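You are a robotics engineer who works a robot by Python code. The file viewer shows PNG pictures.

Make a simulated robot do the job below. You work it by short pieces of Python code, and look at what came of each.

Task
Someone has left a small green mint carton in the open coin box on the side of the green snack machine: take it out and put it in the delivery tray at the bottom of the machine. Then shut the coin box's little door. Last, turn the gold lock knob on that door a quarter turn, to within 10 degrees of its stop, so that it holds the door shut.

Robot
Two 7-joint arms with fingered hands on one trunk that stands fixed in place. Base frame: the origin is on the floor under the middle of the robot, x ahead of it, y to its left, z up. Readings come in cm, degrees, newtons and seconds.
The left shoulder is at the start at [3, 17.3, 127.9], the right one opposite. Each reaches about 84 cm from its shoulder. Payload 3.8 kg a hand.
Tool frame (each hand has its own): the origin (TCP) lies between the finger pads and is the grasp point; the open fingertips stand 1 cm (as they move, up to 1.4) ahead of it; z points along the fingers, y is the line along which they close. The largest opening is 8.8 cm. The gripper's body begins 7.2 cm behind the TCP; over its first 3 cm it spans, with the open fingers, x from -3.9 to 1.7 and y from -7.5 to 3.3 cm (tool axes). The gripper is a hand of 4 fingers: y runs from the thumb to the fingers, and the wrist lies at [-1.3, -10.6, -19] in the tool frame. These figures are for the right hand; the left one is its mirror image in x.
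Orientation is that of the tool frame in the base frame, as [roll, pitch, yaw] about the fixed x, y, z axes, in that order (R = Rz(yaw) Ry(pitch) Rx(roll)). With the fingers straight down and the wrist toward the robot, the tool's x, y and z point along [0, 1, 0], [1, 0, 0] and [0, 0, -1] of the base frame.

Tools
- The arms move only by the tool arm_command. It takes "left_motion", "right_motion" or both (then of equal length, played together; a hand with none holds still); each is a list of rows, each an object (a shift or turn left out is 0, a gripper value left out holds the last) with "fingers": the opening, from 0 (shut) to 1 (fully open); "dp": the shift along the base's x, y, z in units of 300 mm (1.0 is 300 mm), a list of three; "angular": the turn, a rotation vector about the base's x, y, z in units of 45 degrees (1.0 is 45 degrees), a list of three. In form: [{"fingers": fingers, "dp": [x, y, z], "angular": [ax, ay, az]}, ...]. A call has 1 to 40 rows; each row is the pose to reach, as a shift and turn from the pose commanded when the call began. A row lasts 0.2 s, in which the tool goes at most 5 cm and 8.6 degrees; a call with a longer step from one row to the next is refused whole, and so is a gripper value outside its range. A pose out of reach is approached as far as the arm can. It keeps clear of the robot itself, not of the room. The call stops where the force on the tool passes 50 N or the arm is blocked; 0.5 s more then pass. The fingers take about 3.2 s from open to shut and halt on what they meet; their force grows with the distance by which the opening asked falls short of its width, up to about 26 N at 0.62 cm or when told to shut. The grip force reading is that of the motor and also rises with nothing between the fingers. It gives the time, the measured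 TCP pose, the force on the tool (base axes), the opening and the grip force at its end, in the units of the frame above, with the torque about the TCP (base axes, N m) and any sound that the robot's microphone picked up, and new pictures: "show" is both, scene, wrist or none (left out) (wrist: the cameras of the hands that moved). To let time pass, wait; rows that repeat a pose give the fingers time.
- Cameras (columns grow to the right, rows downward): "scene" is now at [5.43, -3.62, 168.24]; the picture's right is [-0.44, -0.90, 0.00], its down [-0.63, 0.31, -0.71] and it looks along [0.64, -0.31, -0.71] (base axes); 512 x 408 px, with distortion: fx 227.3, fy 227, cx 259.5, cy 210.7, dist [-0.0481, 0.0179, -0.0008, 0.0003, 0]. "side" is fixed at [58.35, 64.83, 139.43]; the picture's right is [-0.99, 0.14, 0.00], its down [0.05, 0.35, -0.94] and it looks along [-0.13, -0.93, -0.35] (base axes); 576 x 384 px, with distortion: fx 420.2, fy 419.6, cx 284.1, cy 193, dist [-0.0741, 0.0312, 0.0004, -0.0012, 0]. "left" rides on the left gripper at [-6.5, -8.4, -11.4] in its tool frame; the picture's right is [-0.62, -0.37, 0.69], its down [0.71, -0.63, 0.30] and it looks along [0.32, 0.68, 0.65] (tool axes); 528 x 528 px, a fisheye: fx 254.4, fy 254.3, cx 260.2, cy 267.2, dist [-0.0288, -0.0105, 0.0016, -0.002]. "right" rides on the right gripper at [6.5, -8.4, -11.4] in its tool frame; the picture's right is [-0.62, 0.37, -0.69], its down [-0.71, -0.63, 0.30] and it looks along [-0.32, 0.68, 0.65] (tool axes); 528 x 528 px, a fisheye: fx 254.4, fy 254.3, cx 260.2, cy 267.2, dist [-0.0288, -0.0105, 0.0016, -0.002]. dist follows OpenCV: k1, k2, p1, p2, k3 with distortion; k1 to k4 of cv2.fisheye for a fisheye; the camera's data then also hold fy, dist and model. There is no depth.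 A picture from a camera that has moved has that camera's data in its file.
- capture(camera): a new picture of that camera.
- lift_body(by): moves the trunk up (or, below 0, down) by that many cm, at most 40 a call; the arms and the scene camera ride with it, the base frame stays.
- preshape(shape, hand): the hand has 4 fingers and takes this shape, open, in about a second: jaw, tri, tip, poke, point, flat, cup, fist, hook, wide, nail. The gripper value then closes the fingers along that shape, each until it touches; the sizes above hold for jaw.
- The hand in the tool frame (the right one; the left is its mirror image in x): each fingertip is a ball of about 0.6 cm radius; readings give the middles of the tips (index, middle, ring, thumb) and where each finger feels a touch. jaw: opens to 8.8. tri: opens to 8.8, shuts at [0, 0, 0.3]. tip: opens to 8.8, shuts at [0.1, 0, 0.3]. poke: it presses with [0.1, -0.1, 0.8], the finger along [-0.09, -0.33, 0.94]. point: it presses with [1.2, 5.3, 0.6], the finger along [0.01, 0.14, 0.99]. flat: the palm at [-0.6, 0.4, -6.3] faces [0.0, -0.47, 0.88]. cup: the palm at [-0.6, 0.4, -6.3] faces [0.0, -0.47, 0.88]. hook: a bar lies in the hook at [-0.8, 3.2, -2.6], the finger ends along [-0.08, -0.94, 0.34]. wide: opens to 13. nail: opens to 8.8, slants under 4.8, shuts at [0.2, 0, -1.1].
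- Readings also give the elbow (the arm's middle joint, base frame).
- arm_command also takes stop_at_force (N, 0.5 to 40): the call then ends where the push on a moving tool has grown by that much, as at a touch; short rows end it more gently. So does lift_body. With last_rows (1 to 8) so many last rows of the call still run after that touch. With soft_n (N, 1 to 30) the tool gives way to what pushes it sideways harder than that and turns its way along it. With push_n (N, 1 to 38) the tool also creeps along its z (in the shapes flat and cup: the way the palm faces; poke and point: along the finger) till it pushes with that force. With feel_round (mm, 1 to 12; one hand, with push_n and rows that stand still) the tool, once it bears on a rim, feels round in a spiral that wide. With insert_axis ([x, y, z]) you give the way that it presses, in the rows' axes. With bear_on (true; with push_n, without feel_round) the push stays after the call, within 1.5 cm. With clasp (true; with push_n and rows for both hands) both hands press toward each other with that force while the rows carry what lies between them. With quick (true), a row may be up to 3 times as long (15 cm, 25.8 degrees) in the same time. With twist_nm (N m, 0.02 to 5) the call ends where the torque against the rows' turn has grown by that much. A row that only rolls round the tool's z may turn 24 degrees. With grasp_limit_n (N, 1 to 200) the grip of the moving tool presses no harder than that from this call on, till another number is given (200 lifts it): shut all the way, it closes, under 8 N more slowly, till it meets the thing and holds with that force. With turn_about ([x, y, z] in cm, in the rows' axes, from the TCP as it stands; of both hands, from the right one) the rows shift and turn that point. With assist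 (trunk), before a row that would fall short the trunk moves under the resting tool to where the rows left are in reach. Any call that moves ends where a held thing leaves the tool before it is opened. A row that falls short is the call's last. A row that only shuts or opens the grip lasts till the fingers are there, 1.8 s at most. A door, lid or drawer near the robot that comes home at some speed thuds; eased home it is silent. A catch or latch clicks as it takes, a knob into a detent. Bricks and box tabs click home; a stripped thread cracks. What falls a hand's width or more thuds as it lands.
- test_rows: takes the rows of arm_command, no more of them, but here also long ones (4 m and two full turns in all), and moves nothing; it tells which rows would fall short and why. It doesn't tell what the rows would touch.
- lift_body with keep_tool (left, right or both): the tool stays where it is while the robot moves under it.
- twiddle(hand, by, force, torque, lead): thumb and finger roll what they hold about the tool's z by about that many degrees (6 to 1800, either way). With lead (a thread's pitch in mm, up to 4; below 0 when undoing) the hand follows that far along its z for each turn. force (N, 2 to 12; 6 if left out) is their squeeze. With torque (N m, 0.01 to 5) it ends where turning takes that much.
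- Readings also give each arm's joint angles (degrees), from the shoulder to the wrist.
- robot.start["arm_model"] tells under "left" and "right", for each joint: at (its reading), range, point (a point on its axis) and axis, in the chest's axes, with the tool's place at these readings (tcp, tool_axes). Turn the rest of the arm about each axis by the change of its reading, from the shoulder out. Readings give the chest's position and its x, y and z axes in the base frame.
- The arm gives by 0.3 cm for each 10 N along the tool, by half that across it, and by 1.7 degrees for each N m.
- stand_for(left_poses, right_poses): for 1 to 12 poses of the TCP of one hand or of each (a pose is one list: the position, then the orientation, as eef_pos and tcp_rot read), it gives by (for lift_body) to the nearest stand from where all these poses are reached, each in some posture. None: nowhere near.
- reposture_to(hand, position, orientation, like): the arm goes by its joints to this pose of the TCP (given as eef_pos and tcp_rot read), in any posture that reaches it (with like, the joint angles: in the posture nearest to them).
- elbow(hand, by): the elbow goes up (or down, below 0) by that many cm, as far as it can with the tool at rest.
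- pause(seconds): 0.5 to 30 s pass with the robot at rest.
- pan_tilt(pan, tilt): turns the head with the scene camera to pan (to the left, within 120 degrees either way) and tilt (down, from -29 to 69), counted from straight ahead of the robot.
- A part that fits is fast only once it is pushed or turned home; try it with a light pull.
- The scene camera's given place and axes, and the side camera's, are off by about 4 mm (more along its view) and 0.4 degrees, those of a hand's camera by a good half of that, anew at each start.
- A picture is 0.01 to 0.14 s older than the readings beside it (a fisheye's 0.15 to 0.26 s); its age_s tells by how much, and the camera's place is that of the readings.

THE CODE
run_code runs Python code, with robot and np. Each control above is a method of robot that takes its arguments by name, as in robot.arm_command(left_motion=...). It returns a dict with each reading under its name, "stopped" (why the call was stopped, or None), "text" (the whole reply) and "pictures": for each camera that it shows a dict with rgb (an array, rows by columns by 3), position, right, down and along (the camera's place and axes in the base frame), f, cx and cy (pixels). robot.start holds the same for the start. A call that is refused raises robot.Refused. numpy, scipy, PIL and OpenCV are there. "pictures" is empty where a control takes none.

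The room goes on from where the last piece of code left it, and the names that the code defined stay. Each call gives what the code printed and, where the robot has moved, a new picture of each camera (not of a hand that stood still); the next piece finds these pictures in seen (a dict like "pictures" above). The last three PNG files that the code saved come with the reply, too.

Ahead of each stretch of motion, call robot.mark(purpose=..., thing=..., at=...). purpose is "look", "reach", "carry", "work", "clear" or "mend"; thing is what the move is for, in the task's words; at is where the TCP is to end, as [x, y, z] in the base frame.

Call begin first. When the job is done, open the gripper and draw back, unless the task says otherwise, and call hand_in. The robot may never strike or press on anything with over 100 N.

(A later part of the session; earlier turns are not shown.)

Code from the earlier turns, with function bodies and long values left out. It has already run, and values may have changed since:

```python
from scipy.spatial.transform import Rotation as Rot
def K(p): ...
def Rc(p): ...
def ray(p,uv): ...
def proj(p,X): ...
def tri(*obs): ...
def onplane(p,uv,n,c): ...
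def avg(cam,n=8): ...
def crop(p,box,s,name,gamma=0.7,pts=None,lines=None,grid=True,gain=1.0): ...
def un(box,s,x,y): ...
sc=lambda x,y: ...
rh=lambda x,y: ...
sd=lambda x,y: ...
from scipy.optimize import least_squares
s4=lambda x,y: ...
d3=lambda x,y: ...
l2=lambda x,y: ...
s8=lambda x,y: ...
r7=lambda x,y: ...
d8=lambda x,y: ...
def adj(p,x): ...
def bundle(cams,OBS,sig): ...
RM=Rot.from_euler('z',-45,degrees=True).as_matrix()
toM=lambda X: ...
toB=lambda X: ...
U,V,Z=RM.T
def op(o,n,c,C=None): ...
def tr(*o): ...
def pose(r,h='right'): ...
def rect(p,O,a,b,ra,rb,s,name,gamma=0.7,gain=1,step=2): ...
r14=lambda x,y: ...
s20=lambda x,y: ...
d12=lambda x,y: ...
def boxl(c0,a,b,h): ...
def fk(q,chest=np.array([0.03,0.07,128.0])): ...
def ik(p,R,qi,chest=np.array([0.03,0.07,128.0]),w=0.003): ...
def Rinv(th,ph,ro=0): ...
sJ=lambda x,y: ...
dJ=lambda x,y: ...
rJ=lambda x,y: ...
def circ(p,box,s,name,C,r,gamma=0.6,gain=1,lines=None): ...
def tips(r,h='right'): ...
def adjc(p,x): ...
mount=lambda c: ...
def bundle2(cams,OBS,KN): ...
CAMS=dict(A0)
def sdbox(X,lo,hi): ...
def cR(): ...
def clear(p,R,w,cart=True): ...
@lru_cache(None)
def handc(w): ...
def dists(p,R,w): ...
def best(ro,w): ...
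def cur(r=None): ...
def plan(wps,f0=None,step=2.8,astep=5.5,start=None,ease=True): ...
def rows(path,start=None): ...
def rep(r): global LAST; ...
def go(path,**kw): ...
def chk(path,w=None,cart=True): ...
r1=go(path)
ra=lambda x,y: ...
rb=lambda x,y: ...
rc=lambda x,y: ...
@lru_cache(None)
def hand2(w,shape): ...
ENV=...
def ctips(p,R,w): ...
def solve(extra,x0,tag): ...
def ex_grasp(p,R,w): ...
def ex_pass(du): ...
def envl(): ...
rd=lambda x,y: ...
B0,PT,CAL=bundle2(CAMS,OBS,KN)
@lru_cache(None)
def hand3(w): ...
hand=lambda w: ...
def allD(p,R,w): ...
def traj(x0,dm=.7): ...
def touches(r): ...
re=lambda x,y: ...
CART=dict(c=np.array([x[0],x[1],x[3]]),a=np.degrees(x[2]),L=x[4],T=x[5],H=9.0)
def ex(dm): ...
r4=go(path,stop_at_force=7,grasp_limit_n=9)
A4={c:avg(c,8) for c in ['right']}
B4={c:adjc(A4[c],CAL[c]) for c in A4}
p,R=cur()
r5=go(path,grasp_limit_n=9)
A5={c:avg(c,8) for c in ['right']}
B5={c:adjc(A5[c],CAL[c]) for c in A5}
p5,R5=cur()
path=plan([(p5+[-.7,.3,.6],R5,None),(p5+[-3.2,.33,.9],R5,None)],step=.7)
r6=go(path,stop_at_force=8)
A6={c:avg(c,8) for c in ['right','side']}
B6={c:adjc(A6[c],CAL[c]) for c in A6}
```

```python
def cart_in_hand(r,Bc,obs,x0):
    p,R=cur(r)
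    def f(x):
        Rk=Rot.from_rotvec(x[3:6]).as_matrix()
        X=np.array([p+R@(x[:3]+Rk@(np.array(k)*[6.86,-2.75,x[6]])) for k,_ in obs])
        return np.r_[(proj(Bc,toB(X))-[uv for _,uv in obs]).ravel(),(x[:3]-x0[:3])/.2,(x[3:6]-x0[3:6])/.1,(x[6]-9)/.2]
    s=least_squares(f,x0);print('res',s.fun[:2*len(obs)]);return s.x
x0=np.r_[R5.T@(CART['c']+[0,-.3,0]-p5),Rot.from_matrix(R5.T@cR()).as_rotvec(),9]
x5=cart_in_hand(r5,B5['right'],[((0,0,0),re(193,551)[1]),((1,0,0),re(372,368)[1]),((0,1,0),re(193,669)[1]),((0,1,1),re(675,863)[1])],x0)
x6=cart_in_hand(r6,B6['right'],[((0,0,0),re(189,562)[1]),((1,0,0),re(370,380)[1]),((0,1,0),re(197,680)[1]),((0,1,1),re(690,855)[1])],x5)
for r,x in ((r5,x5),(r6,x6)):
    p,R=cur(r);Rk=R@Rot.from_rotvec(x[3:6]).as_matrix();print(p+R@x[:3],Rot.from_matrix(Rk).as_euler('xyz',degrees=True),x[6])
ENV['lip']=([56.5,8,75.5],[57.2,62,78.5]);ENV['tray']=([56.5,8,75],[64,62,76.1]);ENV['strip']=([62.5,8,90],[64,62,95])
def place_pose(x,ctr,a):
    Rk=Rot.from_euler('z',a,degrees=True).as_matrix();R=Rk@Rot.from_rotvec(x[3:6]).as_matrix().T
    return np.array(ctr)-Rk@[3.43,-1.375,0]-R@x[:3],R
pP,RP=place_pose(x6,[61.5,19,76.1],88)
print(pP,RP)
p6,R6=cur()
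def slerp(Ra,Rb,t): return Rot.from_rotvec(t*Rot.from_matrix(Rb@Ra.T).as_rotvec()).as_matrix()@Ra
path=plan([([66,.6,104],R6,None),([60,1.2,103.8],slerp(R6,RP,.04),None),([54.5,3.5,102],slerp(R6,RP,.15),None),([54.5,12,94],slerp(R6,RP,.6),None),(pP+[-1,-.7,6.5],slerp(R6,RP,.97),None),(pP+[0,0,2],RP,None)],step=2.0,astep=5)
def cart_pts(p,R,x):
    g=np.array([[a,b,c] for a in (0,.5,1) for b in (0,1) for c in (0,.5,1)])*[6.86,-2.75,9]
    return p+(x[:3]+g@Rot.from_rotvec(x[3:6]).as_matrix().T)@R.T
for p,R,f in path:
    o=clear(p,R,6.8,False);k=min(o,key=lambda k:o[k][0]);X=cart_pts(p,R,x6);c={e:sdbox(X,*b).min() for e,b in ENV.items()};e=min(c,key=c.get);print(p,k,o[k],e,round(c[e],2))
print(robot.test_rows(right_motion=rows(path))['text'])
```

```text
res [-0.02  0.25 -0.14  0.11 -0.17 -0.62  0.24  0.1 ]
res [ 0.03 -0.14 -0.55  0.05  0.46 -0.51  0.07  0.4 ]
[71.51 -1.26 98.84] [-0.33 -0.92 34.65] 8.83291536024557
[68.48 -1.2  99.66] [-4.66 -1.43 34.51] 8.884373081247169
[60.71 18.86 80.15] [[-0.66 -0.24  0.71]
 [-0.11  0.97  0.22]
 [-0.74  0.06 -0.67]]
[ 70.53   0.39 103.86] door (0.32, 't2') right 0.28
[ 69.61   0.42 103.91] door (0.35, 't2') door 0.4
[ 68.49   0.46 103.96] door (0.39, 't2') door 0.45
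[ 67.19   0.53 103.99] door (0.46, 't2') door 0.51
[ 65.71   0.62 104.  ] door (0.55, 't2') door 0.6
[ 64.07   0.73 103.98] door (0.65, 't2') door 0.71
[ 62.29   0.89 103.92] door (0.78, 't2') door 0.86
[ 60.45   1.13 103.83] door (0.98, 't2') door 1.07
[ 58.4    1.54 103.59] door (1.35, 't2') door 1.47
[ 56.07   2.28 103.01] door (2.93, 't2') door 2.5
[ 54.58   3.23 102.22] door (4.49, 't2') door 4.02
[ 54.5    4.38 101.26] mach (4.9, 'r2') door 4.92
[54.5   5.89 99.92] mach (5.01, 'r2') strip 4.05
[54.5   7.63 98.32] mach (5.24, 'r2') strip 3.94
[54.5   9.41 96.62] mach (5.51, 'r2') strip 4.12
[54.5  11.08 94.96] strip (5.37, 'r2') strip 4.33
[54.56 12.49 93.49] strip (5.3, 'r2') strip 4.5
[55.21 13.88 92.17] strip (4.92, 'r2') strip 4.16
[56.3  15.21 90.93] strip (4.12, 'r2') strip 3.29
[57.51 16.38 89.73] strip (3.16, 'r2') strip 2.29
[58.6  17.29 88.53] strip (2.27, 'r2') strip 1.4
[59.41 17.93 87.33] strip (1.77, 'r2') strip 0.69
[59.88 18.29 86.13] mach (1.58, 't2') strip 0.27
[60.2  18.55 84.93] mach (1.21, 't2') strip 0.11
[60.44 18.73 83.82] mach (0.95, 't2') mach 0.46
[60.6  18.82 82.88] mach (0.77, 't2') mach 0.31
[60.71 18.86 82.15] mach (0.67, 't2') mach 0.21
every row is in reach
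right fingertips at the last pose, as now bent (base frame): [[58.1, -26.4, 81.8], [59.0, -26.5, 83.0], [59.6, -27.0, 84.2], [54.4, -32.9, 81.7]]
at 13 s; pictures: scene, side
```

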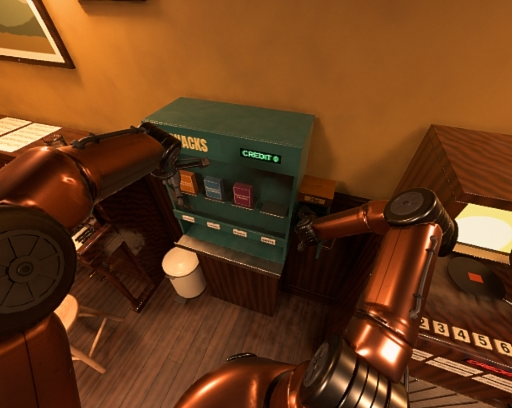

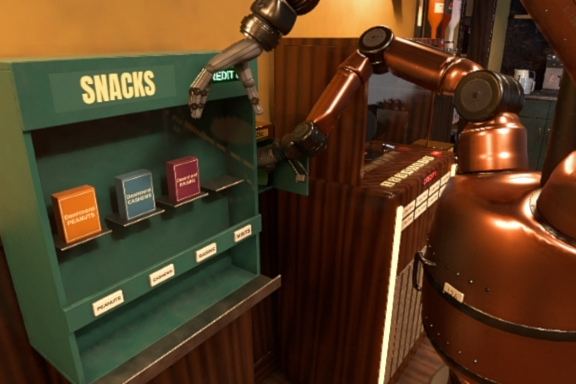

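```python
path=plan([([66,.7,104],R6,None),([60,1.3,103.8],slerp(R6,RP,.04),None),([55,3.5,102],slerp(R6,RP,.15),None),([55.3,12,94],slerp(R6,RP,.6),None),(pP+[-2.1,-.6,5.3],slerp(R6,RP,.97),None),(pP+[-.2,0,1.8],RP,None)],step=2.0,astep=5)
for p,R,f in path[-8:]:
    X=cart_pts(p,R,x6);print(p,{e:round(float(sdbox(X,*ENV[e]).min()),2) for e in ('strip','lip','tray')})
robot.mark(purpose='carry',thing='small green mint carton',at=toB(pP).tolist())
r7=go(path)
A7={c:avg(c,8) for c in ['right','side','scene','left']}
B7={c:adjc(A7[c],CAL[c]) for c in A7}
def cartl(r,x):
    p,R=cur(r);Rk=R@Rot.from_rotvec(x[3:6]).as_matrix();return boxl(p+R@x[:3],Rk[:,0]*6.86,-Rk[:,1]*2.75,Rk[:,2]*8.9)
crop(B7['right'],(110,150,390,430),3.5,'a.png',0.6,lines=cartl(r7,x6))
crop(B7['side'],(190,210,330,330),8,'b.png',0.6,lines=cartl(r7,x6))
crop(B7['scene'],(290,190,350,265),14,'c.png',0.6,gain=1.5)
```

```text
[56.79 16.23 89.21] {'strip': 2.98, 'lip': 6.65, 'tray': 9.05}
[57.45 17.17 87.85] {'strip': 2.51, 'lip': 5.3, 'tray': 7.7}
[58.07 17.86 86.58] {'strip': 1.99, 'lip': 4.03, 'tray': 6.42}
[58.63 18.27 85.4 ] {'strip': 1.5, 'lip': 2.92, 'tray': 5.24}
[59.17 18.53 84.31] {'strip': 1.24, 'lip': 2.15, 'tray': 4.16}
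[59.7  18.71 83.36] {'strip': 1.76, 'lip': 1.95, 'tray': 3.21}
[60.15 18.81 82.56] {'strip': 2.49, 'lip': 2.25, 'tray': 2.41}
[60.51 18.86 81.95] {'strip': 3.1, 'lip': 2.61, 'tray': 1.8}
stopped None t 18.4 M [60.4  18.81 81.89] F [ 0.42  0.42 -0.8 ] T [-0.02 -0.01  0.01] w 6.85 8.7 q [56.7, 86.3, 29.0, 83.7, -51.9, -27.6, -93.7]
   right_tcp_rot: [174.3, 48.1, 144.4]
   right_fingertips: [[0.4, 3.66, 0.38], [-0.92, 4.22, 0.31], [-2.29, 4.11, -0.08], [0.11, -3.8, 0.32]]
   right_touch: [[0.25, 3.51, 0.63], [-0.81, 3.82, 0.24], [-2.31, 3.68, -0.16], [0.03, -3.45, 0.43]]
   right_elbow: [22.25, -41.38, 118.33]
   right joints allow a turn about the tool's z of: [360.0, -320.0]
   chest position: [-0.01, 0.03, 127.95]
at 18 s; pictures: scene, right, side, a.png, b.png, c.png
```

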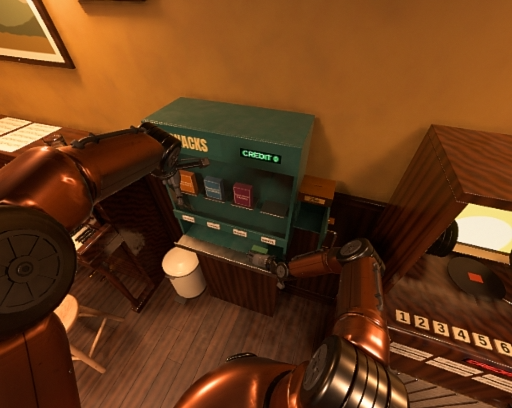

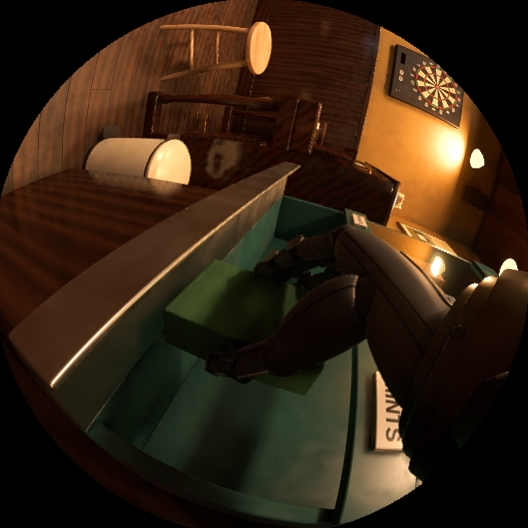

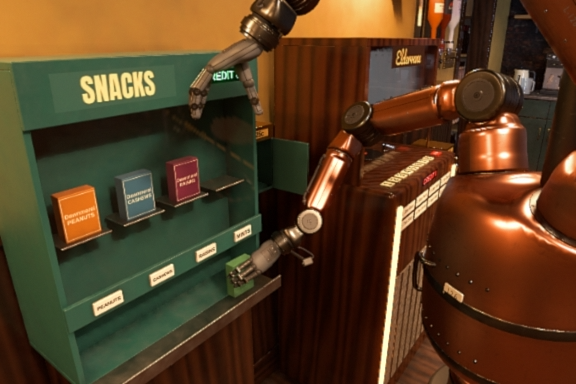

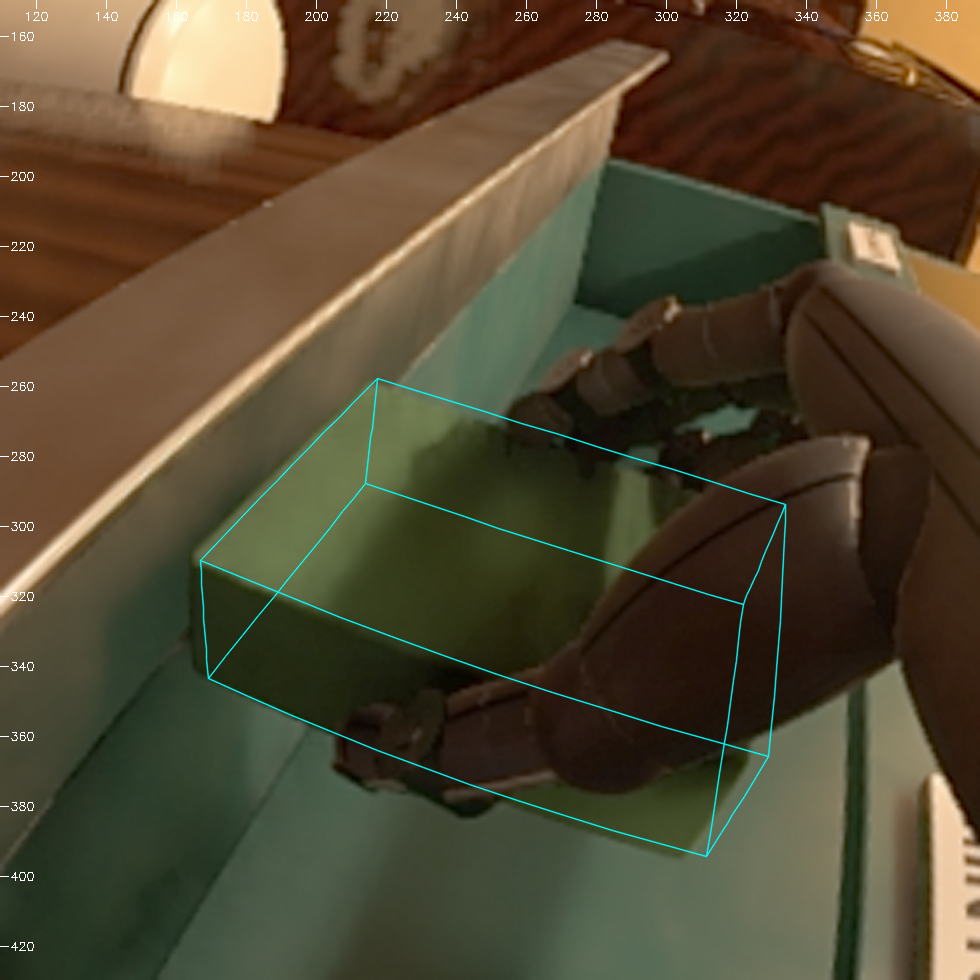

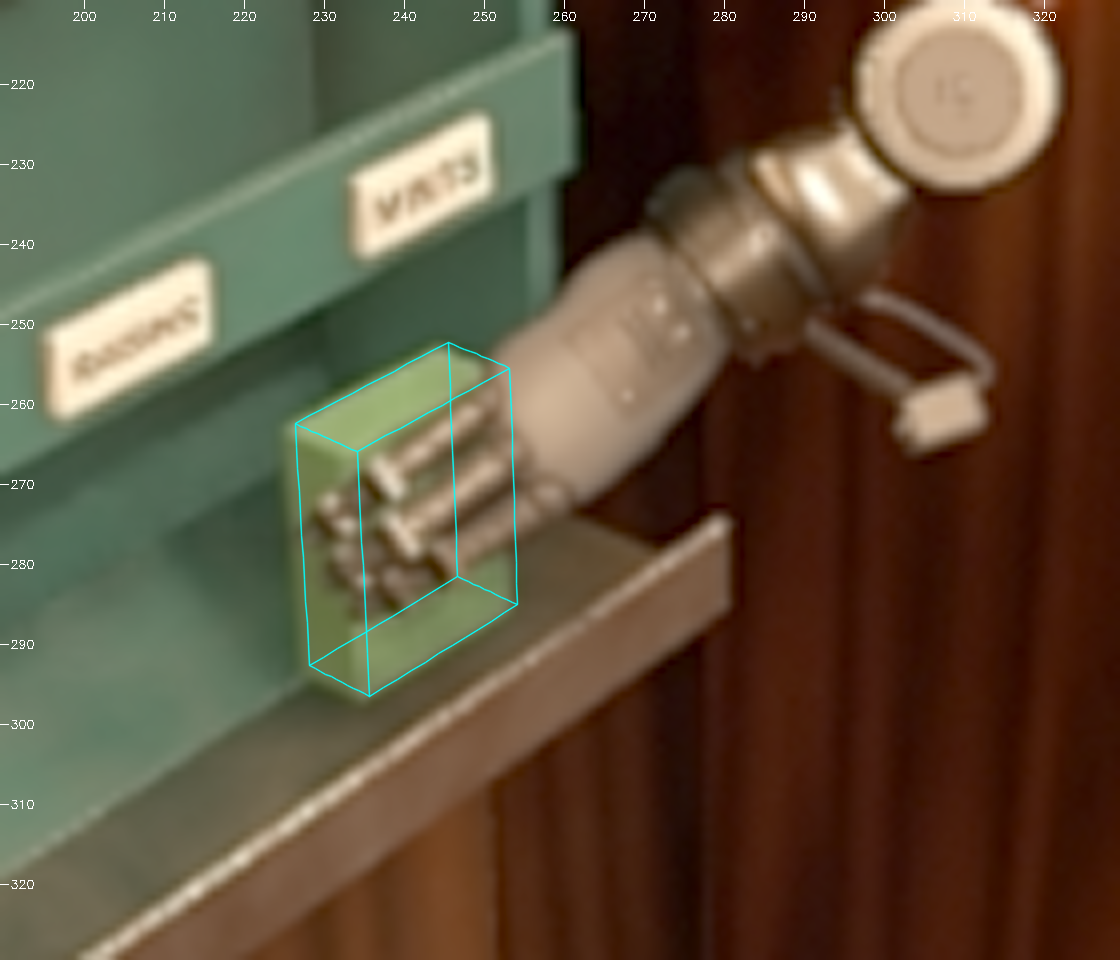

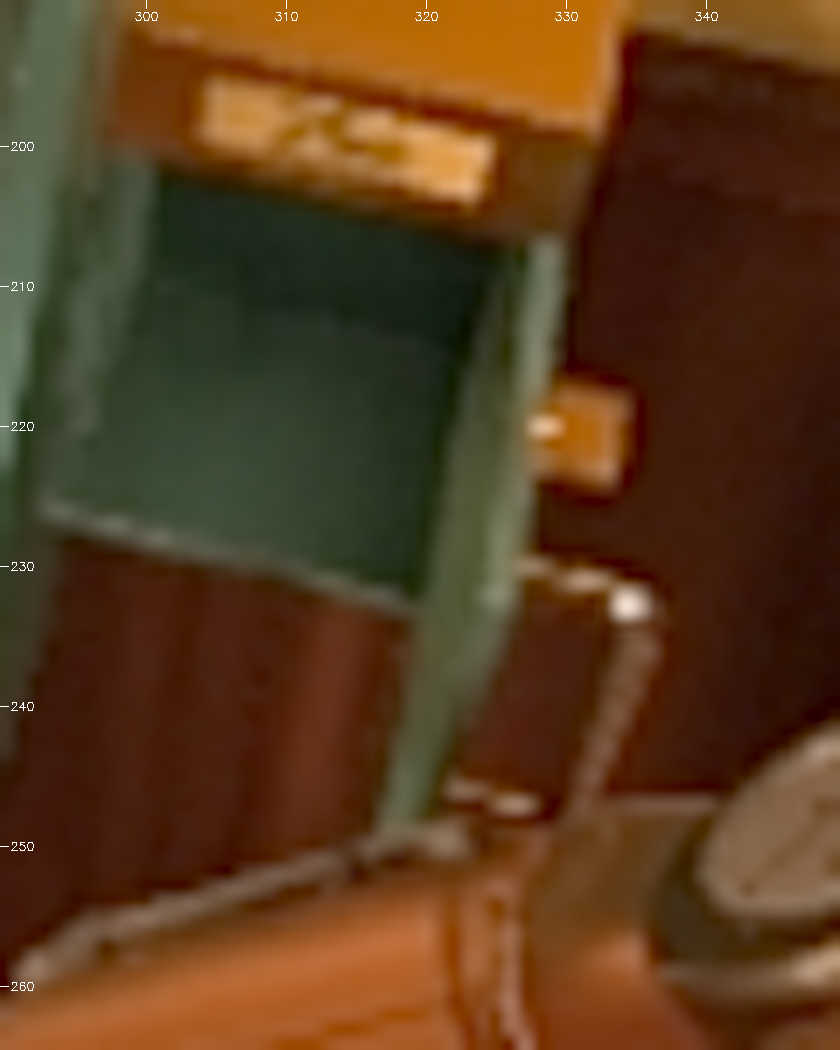

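```python
p,R=cur()
dz=[.5,1,1.35,1.55,1.7,1.85,2.0,2.15,2.3,2.45]
path=[(p+[min(d,1)*.3,0,-d],R,None) for d in dz]
r8=go(path,stop_at_force=2.5)
A8={c:avg(c,5) for c in ['right','side']}
B8={c:adjc(A8[c],CAL[c]) for c in A8}
crop(B8['right'],(110,150,390,430),3.5,'a.png',0.6)
crop(B8['side'],(190,210,330,330),8,'b.png',0.6)
print(cart_pts(*cur(),x6)[:,2].min())
```

```text
stopped stopped in row 7 (right hand): the force on the tool changed by as much as was asked; the commanded pose now lies on the row's line, as far along as the tool got t 20.2 M [60.92 18.93 80.42] F [ 0.   -0.28  0.1 ] T [ 0.01  0.02 -0.02] w 6.84 9.0 q [56.9, 89.2, 29.5, 79.5, -55.9, -26.5, -91.0]
   right_tcp_rot: [174.1, 48.3, 144.3]
   right_fingertips: [[0.4, 3.66, 0.38], [-0.92, 4.22, 0.31], [-2.29, 4.11, -0.08], [-0.07, -3.8, 0.24]]
   right_touch: [[0.23, 3.46, 0.66], [-0.89, 3.81, 0.24], [-2.32, 3.68, -0.1], [-0.03, -3.41, 0.36]]
   right_elbow: [22.17, -41.07, 116.36]
   right joints allow a turn about the tool's z of: [360.0, -310.0]
   chest position: [-0.03, 0.03, 127.95]
   stopped in row 7 (right hand): the force on the tool changed by as much as was asked; the commanded pose now lies on the row's line, as far along as the tool got
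76.34797371094788
at 20 s; pictures: scene, right, side, a.png, b.png
```

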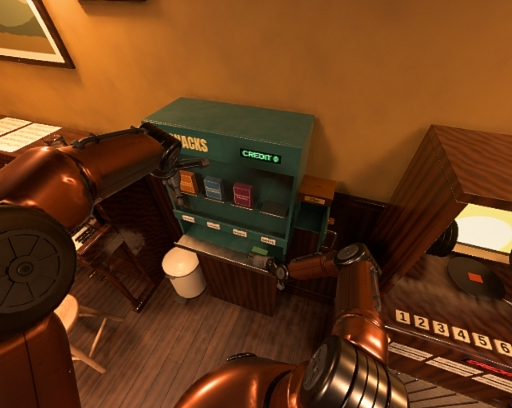

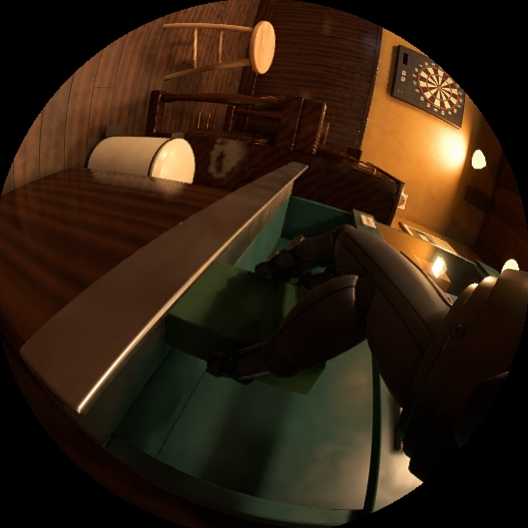

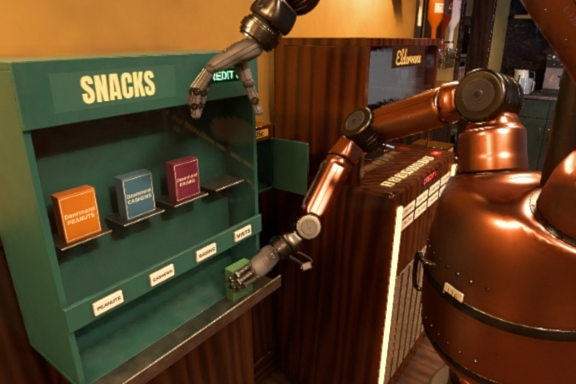

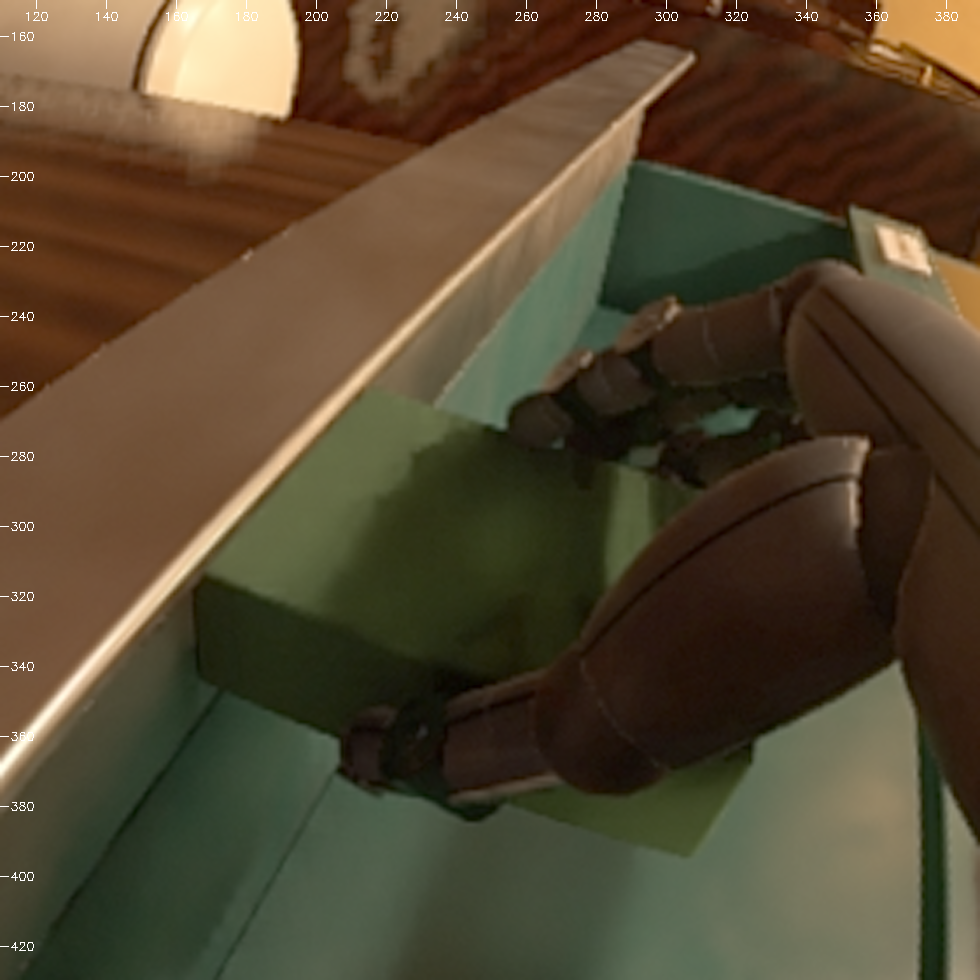

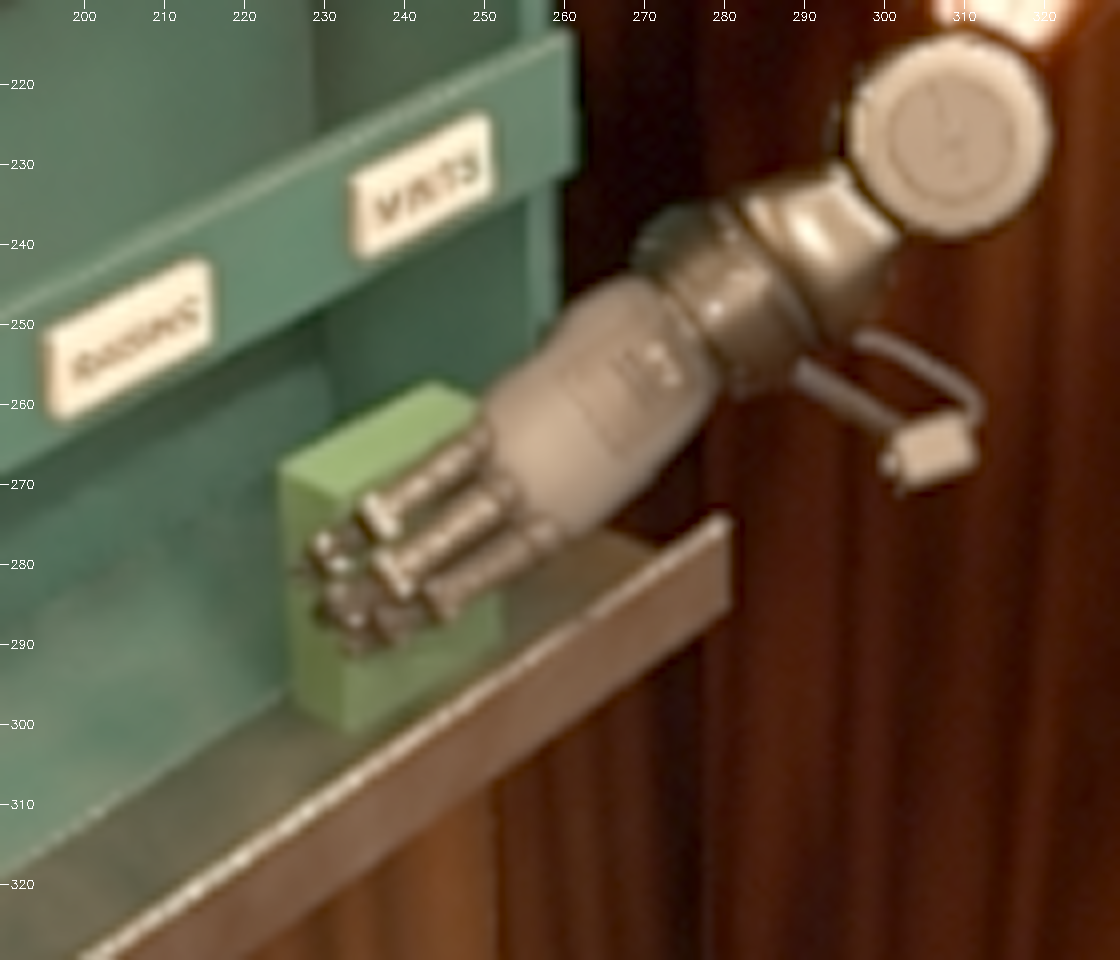

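```python
CAMS['scene_7']=A7['scene'];B0['scene_7']=B7['scene']
s7=lambda x,y:('scene_7',un((290,190),14,x,y))
def vline(obs):
    A=[];b=[]
    for c,uv in obs:
        o,d=ray(B0[c],uv);o=toM(o);d=toM(d);n=np.array([-d[1],d[0]]);n/=np.linalg.norm(n);A.append(n);b.append(n@o[:2])
    x=np.linalg.lstsq(np.array(A),np.array(b),rcond=None)[0];return x,np.array(A)@x-b
hb,e=vline([rb(450,582),r7(420,770),s7(612,735)]);print('bar',hb,e)
print('legs',op(rb(258,440),U,hb[0]),op(rb(680,595),U,hb[0]),op(r7(553,650),U,hb[0]),op(r7(288,690),U,hb[0]),op(s7(570,577),U,hb[0]))
print('bar width',op(rb(455,567),U,hb[0]),op(rb(445,597),U,hb[0]))
print('door free edge now',op(s7(497,595),Z,112.9),'hinge end',op(s7(545,238),Z,112.9),'thick',op(rb(921,597),U,56.5),op(rb(905,626),U,56.5))
for z in (109,110,111,112): print(z,op(s7(565,378),Z,z),op(s7(632,392),Z,z),op(s7(615,488),Z,z),op(r7(675,565),Z,z),op(r7(685,640),Z,z))
print(cur())
```

```text
Traceback (most recent call last):
  File "code32", line 9, in <module>
    hb,e=vline([rb(450,582),r7(420,770),s7(612,735)]);print('bar',hb,e)
                            ~~^^^^^^^^^
TypeError: 'dict' object is not callable
at 20 s; pictures: none, as the robot has not moved
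```

```python
q7=lambda x,y:('right',un((170,240),7,x,y))
hb,e=vline([rb(450,582),q7(420,770),s7(612,735)]);print('bar',hb,e)
print('legs',op(rb(258,440),U,hb[0]),op(rb(680,595),U,hb[0]),op(q7(553,650),U,hb[0]),op(q7(288,690),U,hb[0]),op(s7(570,577),U,hb[0]))
print('bar width',op(rb(455,567),U,hb[0]),op(rb(445,597),U,hb[0]))
print('door free edge now',op(s7(497,595),Z,112.9),'hinge end',op(s7(545,238),Z,112.9),'thick',op(rb(921,597),U,56.5),op(rb(905,626),U,56.5))
for z in (109,110,111,112): print(z,op(s7(565,378),Z,z),op(s7(632,392),Z,z),op(s7(615,488),Z,z),op(q7(675,565),Z,z),op(q7(685,640),Z,z))
print('corners',tr(rb(630,640),q7(560,755),s7(632,610)),tr(rb(262,490),q7(305,768),s8(472,795)))
print(cur())
```

```text
bar [59.96 -8.34] [-0.02 -0.08  0.1 ]
legs [ 59.96  -7.09 101.11] [ 59.96  -6.75 109.95] [ 59.96  -6.2  110.04] [ 59.96  -6.12 100.84] [ 59.96  -6.2  110.5 ]
bar width [ 59.96  -7.91 105.68] [ 59.96  -8.72 105.77]
door free edge now [ 56.67  -4.37 112.9 ] hinge end [ 68.87  -4.04 112.9 ] thick [ 56.5   -3.87 112.91] [ 56.5   -4.49 112.94]
109 [ 68.11  -5.5  109.  ] [ 68.17  -7.22 109.  ] [ 64.66  -7.14 109.  ] [ 64.83  -4.81 109.  ] [ 64.71  -6.45 109.  ]
110 [ 67.07  -5.39 110.  ] [ 67.14  -7.08 110.  ] [ 63.68  -7.   110.  ] [ 63.77  -4.87 110.  ] [ 63.65  -6.45 110.  ]
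111 [ 66.04  -5.28 111.  ] [ 66.1   -6.94 111.  ] [ 62.7   -6.86 111.  ] [ 62.71  -4.93 111.  ] [ 62.6   -6.45 111.  ]
112 [ 65.    -5.17 112.  ] [ 65.06  -6.8  112.  ] [ 61.73  -6.72 112.  ] [ 61.65  -4.99 112.  ] [ 61.54  -6.45 112.  ]
corners (array([ 60.12,  -8.11, 109.57]), [0.14, 0.14, 0.28]) (array([ 59.42,  -7.83, 101.64]), [0.02, 0.14, 0.15])
(array([60.92, 18.93, 80.42]), array([[-0.66, -0.24,  0.72],
       [-0.11,  0.97,  0.22],
       [-0.75,  0.07, -0.66]]))
at 20 s; pictures: none, as the robot has not moved
```

```python
HG=np.array([68.3,-4.35,0])
def Rz(a): return Rot.from_euler('z',a,degrees=True).as_matrix()
def bar(al): return HG+Rz(al)@[-4.02,8.4,0]
def door_clear(p,R,w,al):
    C,r,n=hand(w);X=(p+C@R.T-HG)@Rz(al);o={}
    for k,(lo,hi,rr) in {'leaf':([-.2,0,98],[.45,11.8,112.9],0),'bar':([-4.02,8.4,101],[-4.02,8.4,110],.4),'legT':([-4,8.4,110],[0,8.4,110],.4),'legB':([-4,8.4,101],[0,8.4,101],.4),'knob':([-2.6,2.2,109.3],[0,5.8,112.7],0)}.items():
        d=sdbox(X,lo,hi)-r-rr;i=d.argmin();o[k]=(round(float(d[i]),2),str(n[i]))
    return o
WP=2.6
def push_pose(al):
    t=1-al/90; R=Rinv(8+22*t,18)
    C,r,n=hand(WP);m=(C[n=='m1']+C[n=='r1'])/2;s=np.clip(t,0,1)
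    c=R@(m[0]*(1-s)+m[-1]*s);a=np.radians(86-56*t);nn=np.array([np.cos(a),np.sin(a),0])
    p=bar(al)+[0,0,106]-c-1.1*nn
    for i in range(4): p=p+nn*door_clear(p,R,WP,al)['bar'][0]
    return p,R
ENV2={k:v for k,v in ENV.items()};ENV['juke']=([52,-100,0],[87,-26.7,140]);ENV['juke2']=([40.5,-100,0],[87,-26.7,96])
q=np.array(r1['right_joint angles'])
for al in (90,75,60,45,30,15,0):
    p,R=push_pose(al);q,e=ik(toB(p),RM@R,q);print(al,p,door_clear(p,R,WP,al),clear(p,R,WP)['mach'],clear(p,R,WP)['juke']);print('     ',q,round(e,2),toM(fk(q)[2][3]))
p8,R8=cur();pS,RS=push_pose(90)
path=plan([(p8+[-4,0,1.3],R8,.95),([52,10,89],slerp(R8,RS,.3),.7),([51,-5,99],slerp(R8,RS,.7),.4),([54.5,-12.3,103],slerp(R8,RS,.95),.28),(pS+[-.5,-1.5,0],RS,.28)],f0=.95,step=2.8)
for p,R,f in path:
    o=clear(p,R,f*8.8,False);o.update(door_clear(p,R,f*8.8,90.5));k=min(o,key=lambda k:o[k][0]);print(p,round(f,2),k,o[k])
def Rk(ro): return Rinv(0,0,ro)
full=path+[push_pose(a)+(None,) for a in (90,60,30,0)]
for seq in ([0,45,90],[0,-45,-90],[0,45,90,135,180]):
    print(seq,robot.test_rows(right_motion=rows(full+[(np.array([66,-.3,111]),Rk(a),None) for a in seq]))['text'])
```

```text
90 [ 61.28 -13.62 103.43] {'leaf': (4.2, 'm0'), 'bar': (-0.0, 'm0'), 'legT': (2.41, 'r0'), 'legB': (2.77, 'i1'), 'knob': (4.16, 'r0')} (17.0, 'm0') (6.11, 'fl')
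      [ 80.44  43.17  11.73 125.01 -55.68 -67.77 -92.88] 0.0 [ 38.87 -27.84 139.62]
75 [ 59.74 -11.15 103.57] {'leaf': (4.11, 'm0'), 'bar': (-0.0, 'm0'), 'legT': (2.33, 'r0'), 'legB': (2.74, 'i1'), 'knob': (3.99, 'r1')} (14.84, 'm0') (9.92, 'fl')
      [  77.83   44.11   13.29  131.03  -46.23  -72.11 -100.44] 0.0 [ 39.7  -26.9  139.23]
60 [ 58.89  -8.4  103.7 ] {'leaf': (4.07, 'm0'), 'bar': (0.0, 'm1'), 'legT': (2.22, 'r0'), 'legB': (2.62, 'i1'), 'knob': (3.73, 'r1')} (12.4, 'm0') (13.67, 'fl')
      [  74.09   46.11   15.75  134.93  -36.21  -76.96 -106.69] 0.0 [ 40.94 -25.46 138.37]
45 [ 58.74  -5.62 103.84] {'leaf': (4.19, 'm0'), 'bar': (-0.0, 'm1'), 'legT': (2.13, 'r0'), 'legB': (2.49, 'i2'), 'knob': (3.45, 'r1')} (9.81, 'm0') (17.0, 'wr')
      [  69.75   48.7    18.96  136.4   -26.16  -81.55 -111.28] 0.0 [ 42.32 -23.6  137.29]
30 [ 59.24  -3.02 103.97] {'leaf': (4.06, 'm1'), 'bar': (0.0, 'm1'), 'legT': (2.13, 'r0'), 'legB': (2.38, 'i2'), 'knob': (3.28, 'r1')} (7.16, 'm0') (20.02, 'wr')
      [  65.39   51.38   22.53  135.51  -16.67  -85.09 -114.43] 0.0 [ 43.55 -21.52 136.24]
15 [ 60.33  -0.74 104.11] {'leaf': (3.92, 'r2'), 'bar': (0.0, 'm1'), 'legT': (2.17, 'r1'), 'legB': (2.29, 'i2'), 'knob': (3.17, 'r2')} (4.49, 'm0') (22.69, 'wr')
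      [  61.46   53.81   25.94  132.6    -8.25  -87.18 -116.66] 0.0 [ 44.5  -19.47 135.35]
0 [ 61.91   1.12 104.24] {'leaf': (3.72, 'r2'), 'bar': (-0.0, 'm1'), 'legT': (2.19, 'r1'), 'legB': (2.24, 'i2'), 'knob': (3.04, 'r2')} (1.91, 'm0') (24.98, 'wr')
      [  58.15   55.9    28.83  128.15   -1.15  -87.83 -118.47] 0.0 [ 45.17 -17.64 134.62]
[59.81 18.93 80.68] 0.95 mach (1.54, 't2')
[58.38 18.93 81.08] 0.95 lip (1.77, 'i2')
[56.99 18.93 81.68] 0.95 lip (2.3, 't2')
[55.82 18.56 82.56] 0.91 lip (2.97, 't2')
[54.64 17.33 83.79] 0.87 lip (4.25, 't2')
[53.52 15.31 85.32] 0.82 lip (6.04, 't2')
[52.61 12.8  87.05] 0.76 lip (8.03, 't2')
[52.04 10.29 88.79] 0.71 strip (8.8, 'r2')
[51.75  7.99 90.47] 0.66 strip (8.99, 'r2')
[51.5   5.53 92.21] 0.61 door (9.03, 't2')
[51.29  2.96 93.96] 0.56 door (6.69, 't2')
[51.14  0.36 95.67] 0.51 door (4.94, 't2')
[51.04 -2.2  97.29] 0.46 door (4.33, 't2')
[51.   -4.65 98.79] 0.41 door (3.68, 'r2')
[ 51.35  -7.08 100.27] 0.37 door (3.07, 'r2')
[ 52.38  -9.45 101.71] 0.33 door (3.33, 'r2')
[ 53.68 -11.4  102.71] 0.3 door (3.92, 'm1')
[ 54.99 -12.72 103.08] 0.28 bar (3.48, 'r2')
[ 56.55 -13.69 103.26] 0.28 bar (2.86, 'm1')
[ 58.19 -14.39 103.37] 0.28 bar (2.31, 'm1')
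[ 59.66 -14.85 103.42] 0.28 bar (1.84, 'm0')
[ 60.78 -15.12 103.43] 0.28 bar (1.55, 'm0')
[0, 45, 90] every row is in reach
right fingertips at the last pose, as now bent (base frame): [[46.9, -46.8, 114.7], [45.8, -47.7, 115.2], [44.6, -48.5, 115.1], [46.4, -47.1, 107.2]]
[0, -45, -90] every row is in reach
right fingertips at the last pose, as now bent (base frame): [[46.2, -47.5, 107.3], [47.1, -46.5, 106.8], [47.9, -45.3, 106.9], [46.5, -47.1, 114.8]]
[0, 45, 90, 135, 180] every row is in reach
right fingertips at the last pose, as now bent (base frame): [[43.9, -49.8, 111.5], [43.5, -50.1, 110.1], [43.4, -49.8, 108.7], [49.1, -44.4, 111.0]]
at 20 s; pictures: scene, side
```

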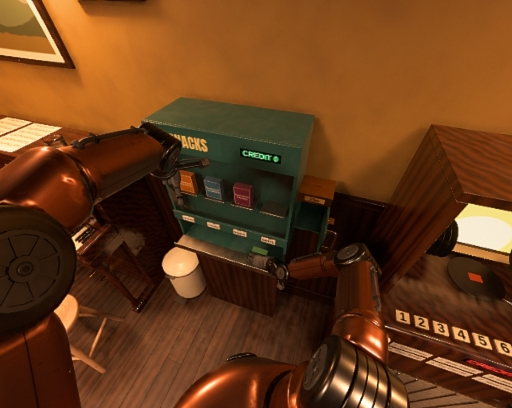

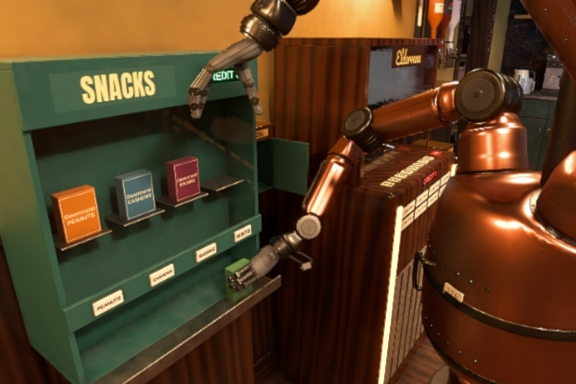

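```python
robot.mark(purpose='clear',thing='small green mint carton',at=toB(path[2][0]).tolist())
seg1=[(p8,R8,.95)]+path[:3]
r9=go(seg1)
sd9=robot.capture(camera='side')['pictures']['side']
crop(sd9,(190,210,330,330),6,'b.png',0.6)
robot.mark(purpose='reach',thing="coin box's little door",at=toB(path[-1][0]).tolist())
r10=go(path[3:])
A10={c:avg(c,8) for c in ['right','side','scene']}
B10={c:adjc(A10[c],CAL[c]) for c in A10}
crop(B10['right'],(170,100,420,350),4,'a.png',0.6,lines=[(toB(bar(90)+[0,0,101]),toB(bar(90)+[0,0,110]))])
```

```text
stopped None t 22.3 M [56.89 18.73 81.65] F [-0.28  0.57 -0.4 ] T [0.01 0.01 0.  ] w 8.14 0.1 q [56.1, 85.5, 25.8, 90.7, -45.8, -34.4, -99.5]
   right_tcp_rot: [174.1, 48.3, 144.3]
   right_fingertips: [[0.5, 4.72, 0.35], [-0.96, 4.83, 0.29], [-2.3, 4.81, -0.01], [-0.05, -4.85, 0.18]]
   right_elbow: [22.18, -41.82, 118.57]
   right joints allow a turn about the tool's z of: [360.0, -320.0]
   chest position: [-0.03, 0.03, 127.95]
stopped None t 26.5 M [ 60.83 -15.14 103.4 ] F [ 0.21  0.07 -0.3 ] T [-0.01  0.03 -0.01] w 2.58 0.0 q [88.2, 43.4, 17.9, 125.2, -59.0, -64.1, -93.8]
   right_tcp_rot: [-179.7, 71.6, 127.2]
   right_fingertips: [[0.52, 1.85, 0.35], [-0.89, 1.76, 0.33], [-2.39, 1.95, 0.03], [0.02, -1.83, 0.21]]
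   right_elbow: [4.74, -47.35, 139.58]
   right joints allow a turn about the tool's z of: [340.0, -180.0]
   chest position: [-0.02, 0.03, 127.96]
at 27 s; pictures: scene, right, side, b.png, a.png
```

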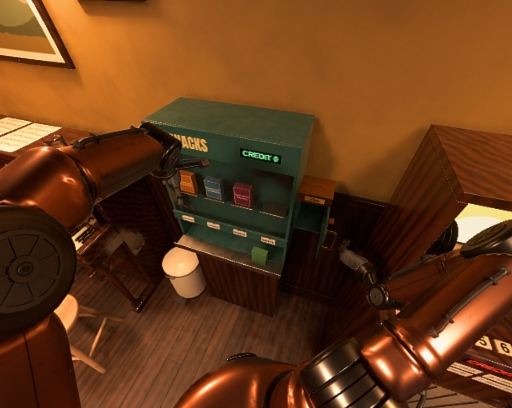

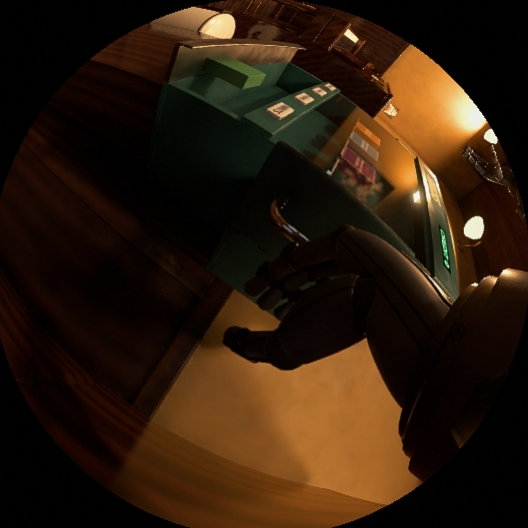

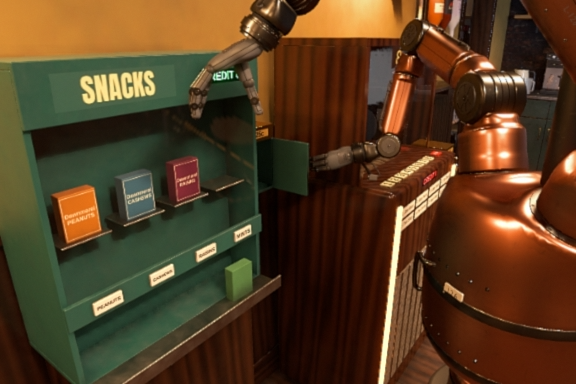

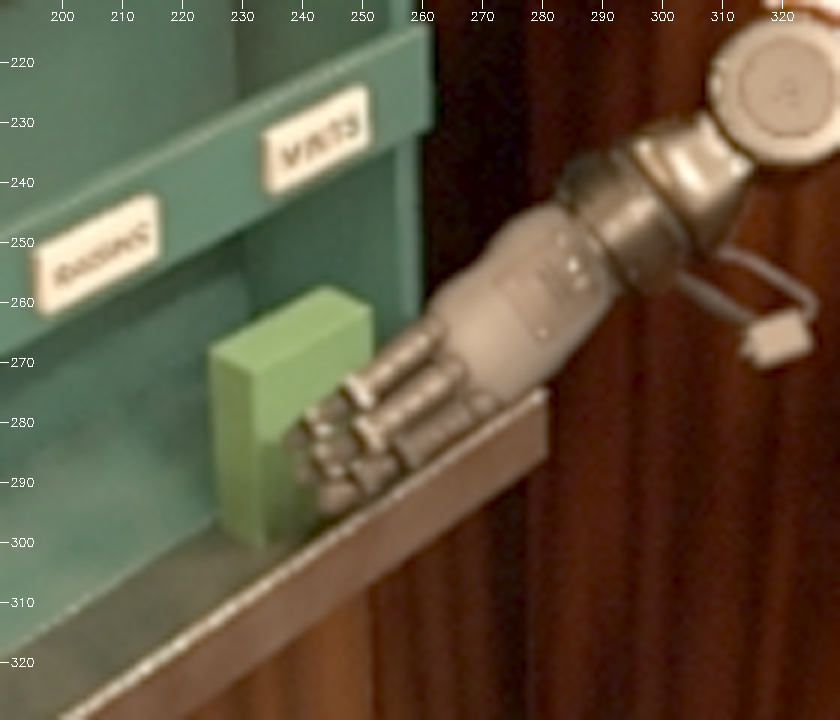

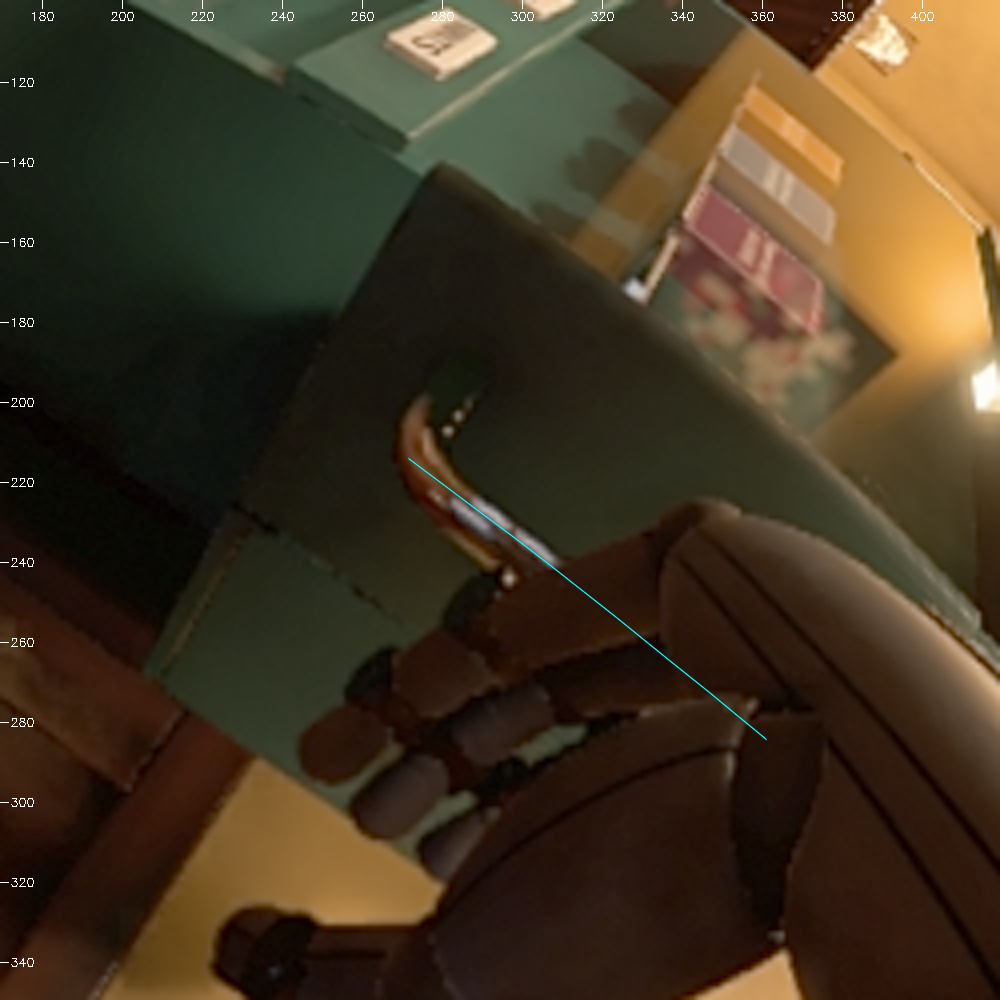

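```python
als=[90,84,77,70,63,56,49,42,35,28,22,16,11,7]
path=[push_pose(a)+(None,) for a in als]
robot.mark(purpose='work',thing="coin box's little door",at=toB(push_pose(0)[0]).tolist())
r11=go(path,stop_at_force=10)
touches(r11)
A11={c:avg(c,8) for c in ['right','side','scene']}
B11={c:adjc(A11[c],CAL[c]) for c in A11}
crop(B11['right'],(140,170,420,450),3.5,'a.png',0.55,lines=[(toB(bar(7)+[0,0,101]),toB(bar(7)+[0,0,110]))])
crop(B11['side'],(240,120,320,200),12,'b.png',0.6,gain=1.4)
crop(B11['scene'],(285,185,345,255),14,'c.png',0.6,gain=1.5)
```

```text
stopped None t 33.7 M [ 61.07   0.45 104.06] F [ 0.49 -1.2   0.6 ] T [-0.    0.01  0.  ] w 2.6 0.1 q [64.6, 57.6, 33.5, 130.8, -5.6, -87.7, -123.5]
   right_tcp_rot: [-178.9, 72.0, 107.9]
   right_fingertips: [[0.52, 1.85, 0.35], [-0.93, 1.91, 0.42], [-2.39, 1.95, 0.03], [0.02, -1.83, 0.21]]
   right_touch: [-, [-0.96, 3.55, -0.09], -, -]
   right_elbow: [17.4, -45.99, 133.47]
   right joints allow a turn about the tool's z of: [100.0, -60.0]
   chest position: [0.01, 0.06, 128.01]
m [ 62.93   3.49 104.98]
tips [[ 62.09   2.   103.45]
 [ 62.57   1.82 104.8 ]
 [ 62.67   1.82 106.31]
 [ 60.37  -1.25 103.99]]
tips on carton [[-6.05  7.73  4.69]
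 [-5.76  7.3   6.05]
 [-5.68  7.25  7.55]
 [-9.32  6.04  5.23]]
at 34 s; pictures: scene, right, side, a.png, b.png, c.png
```

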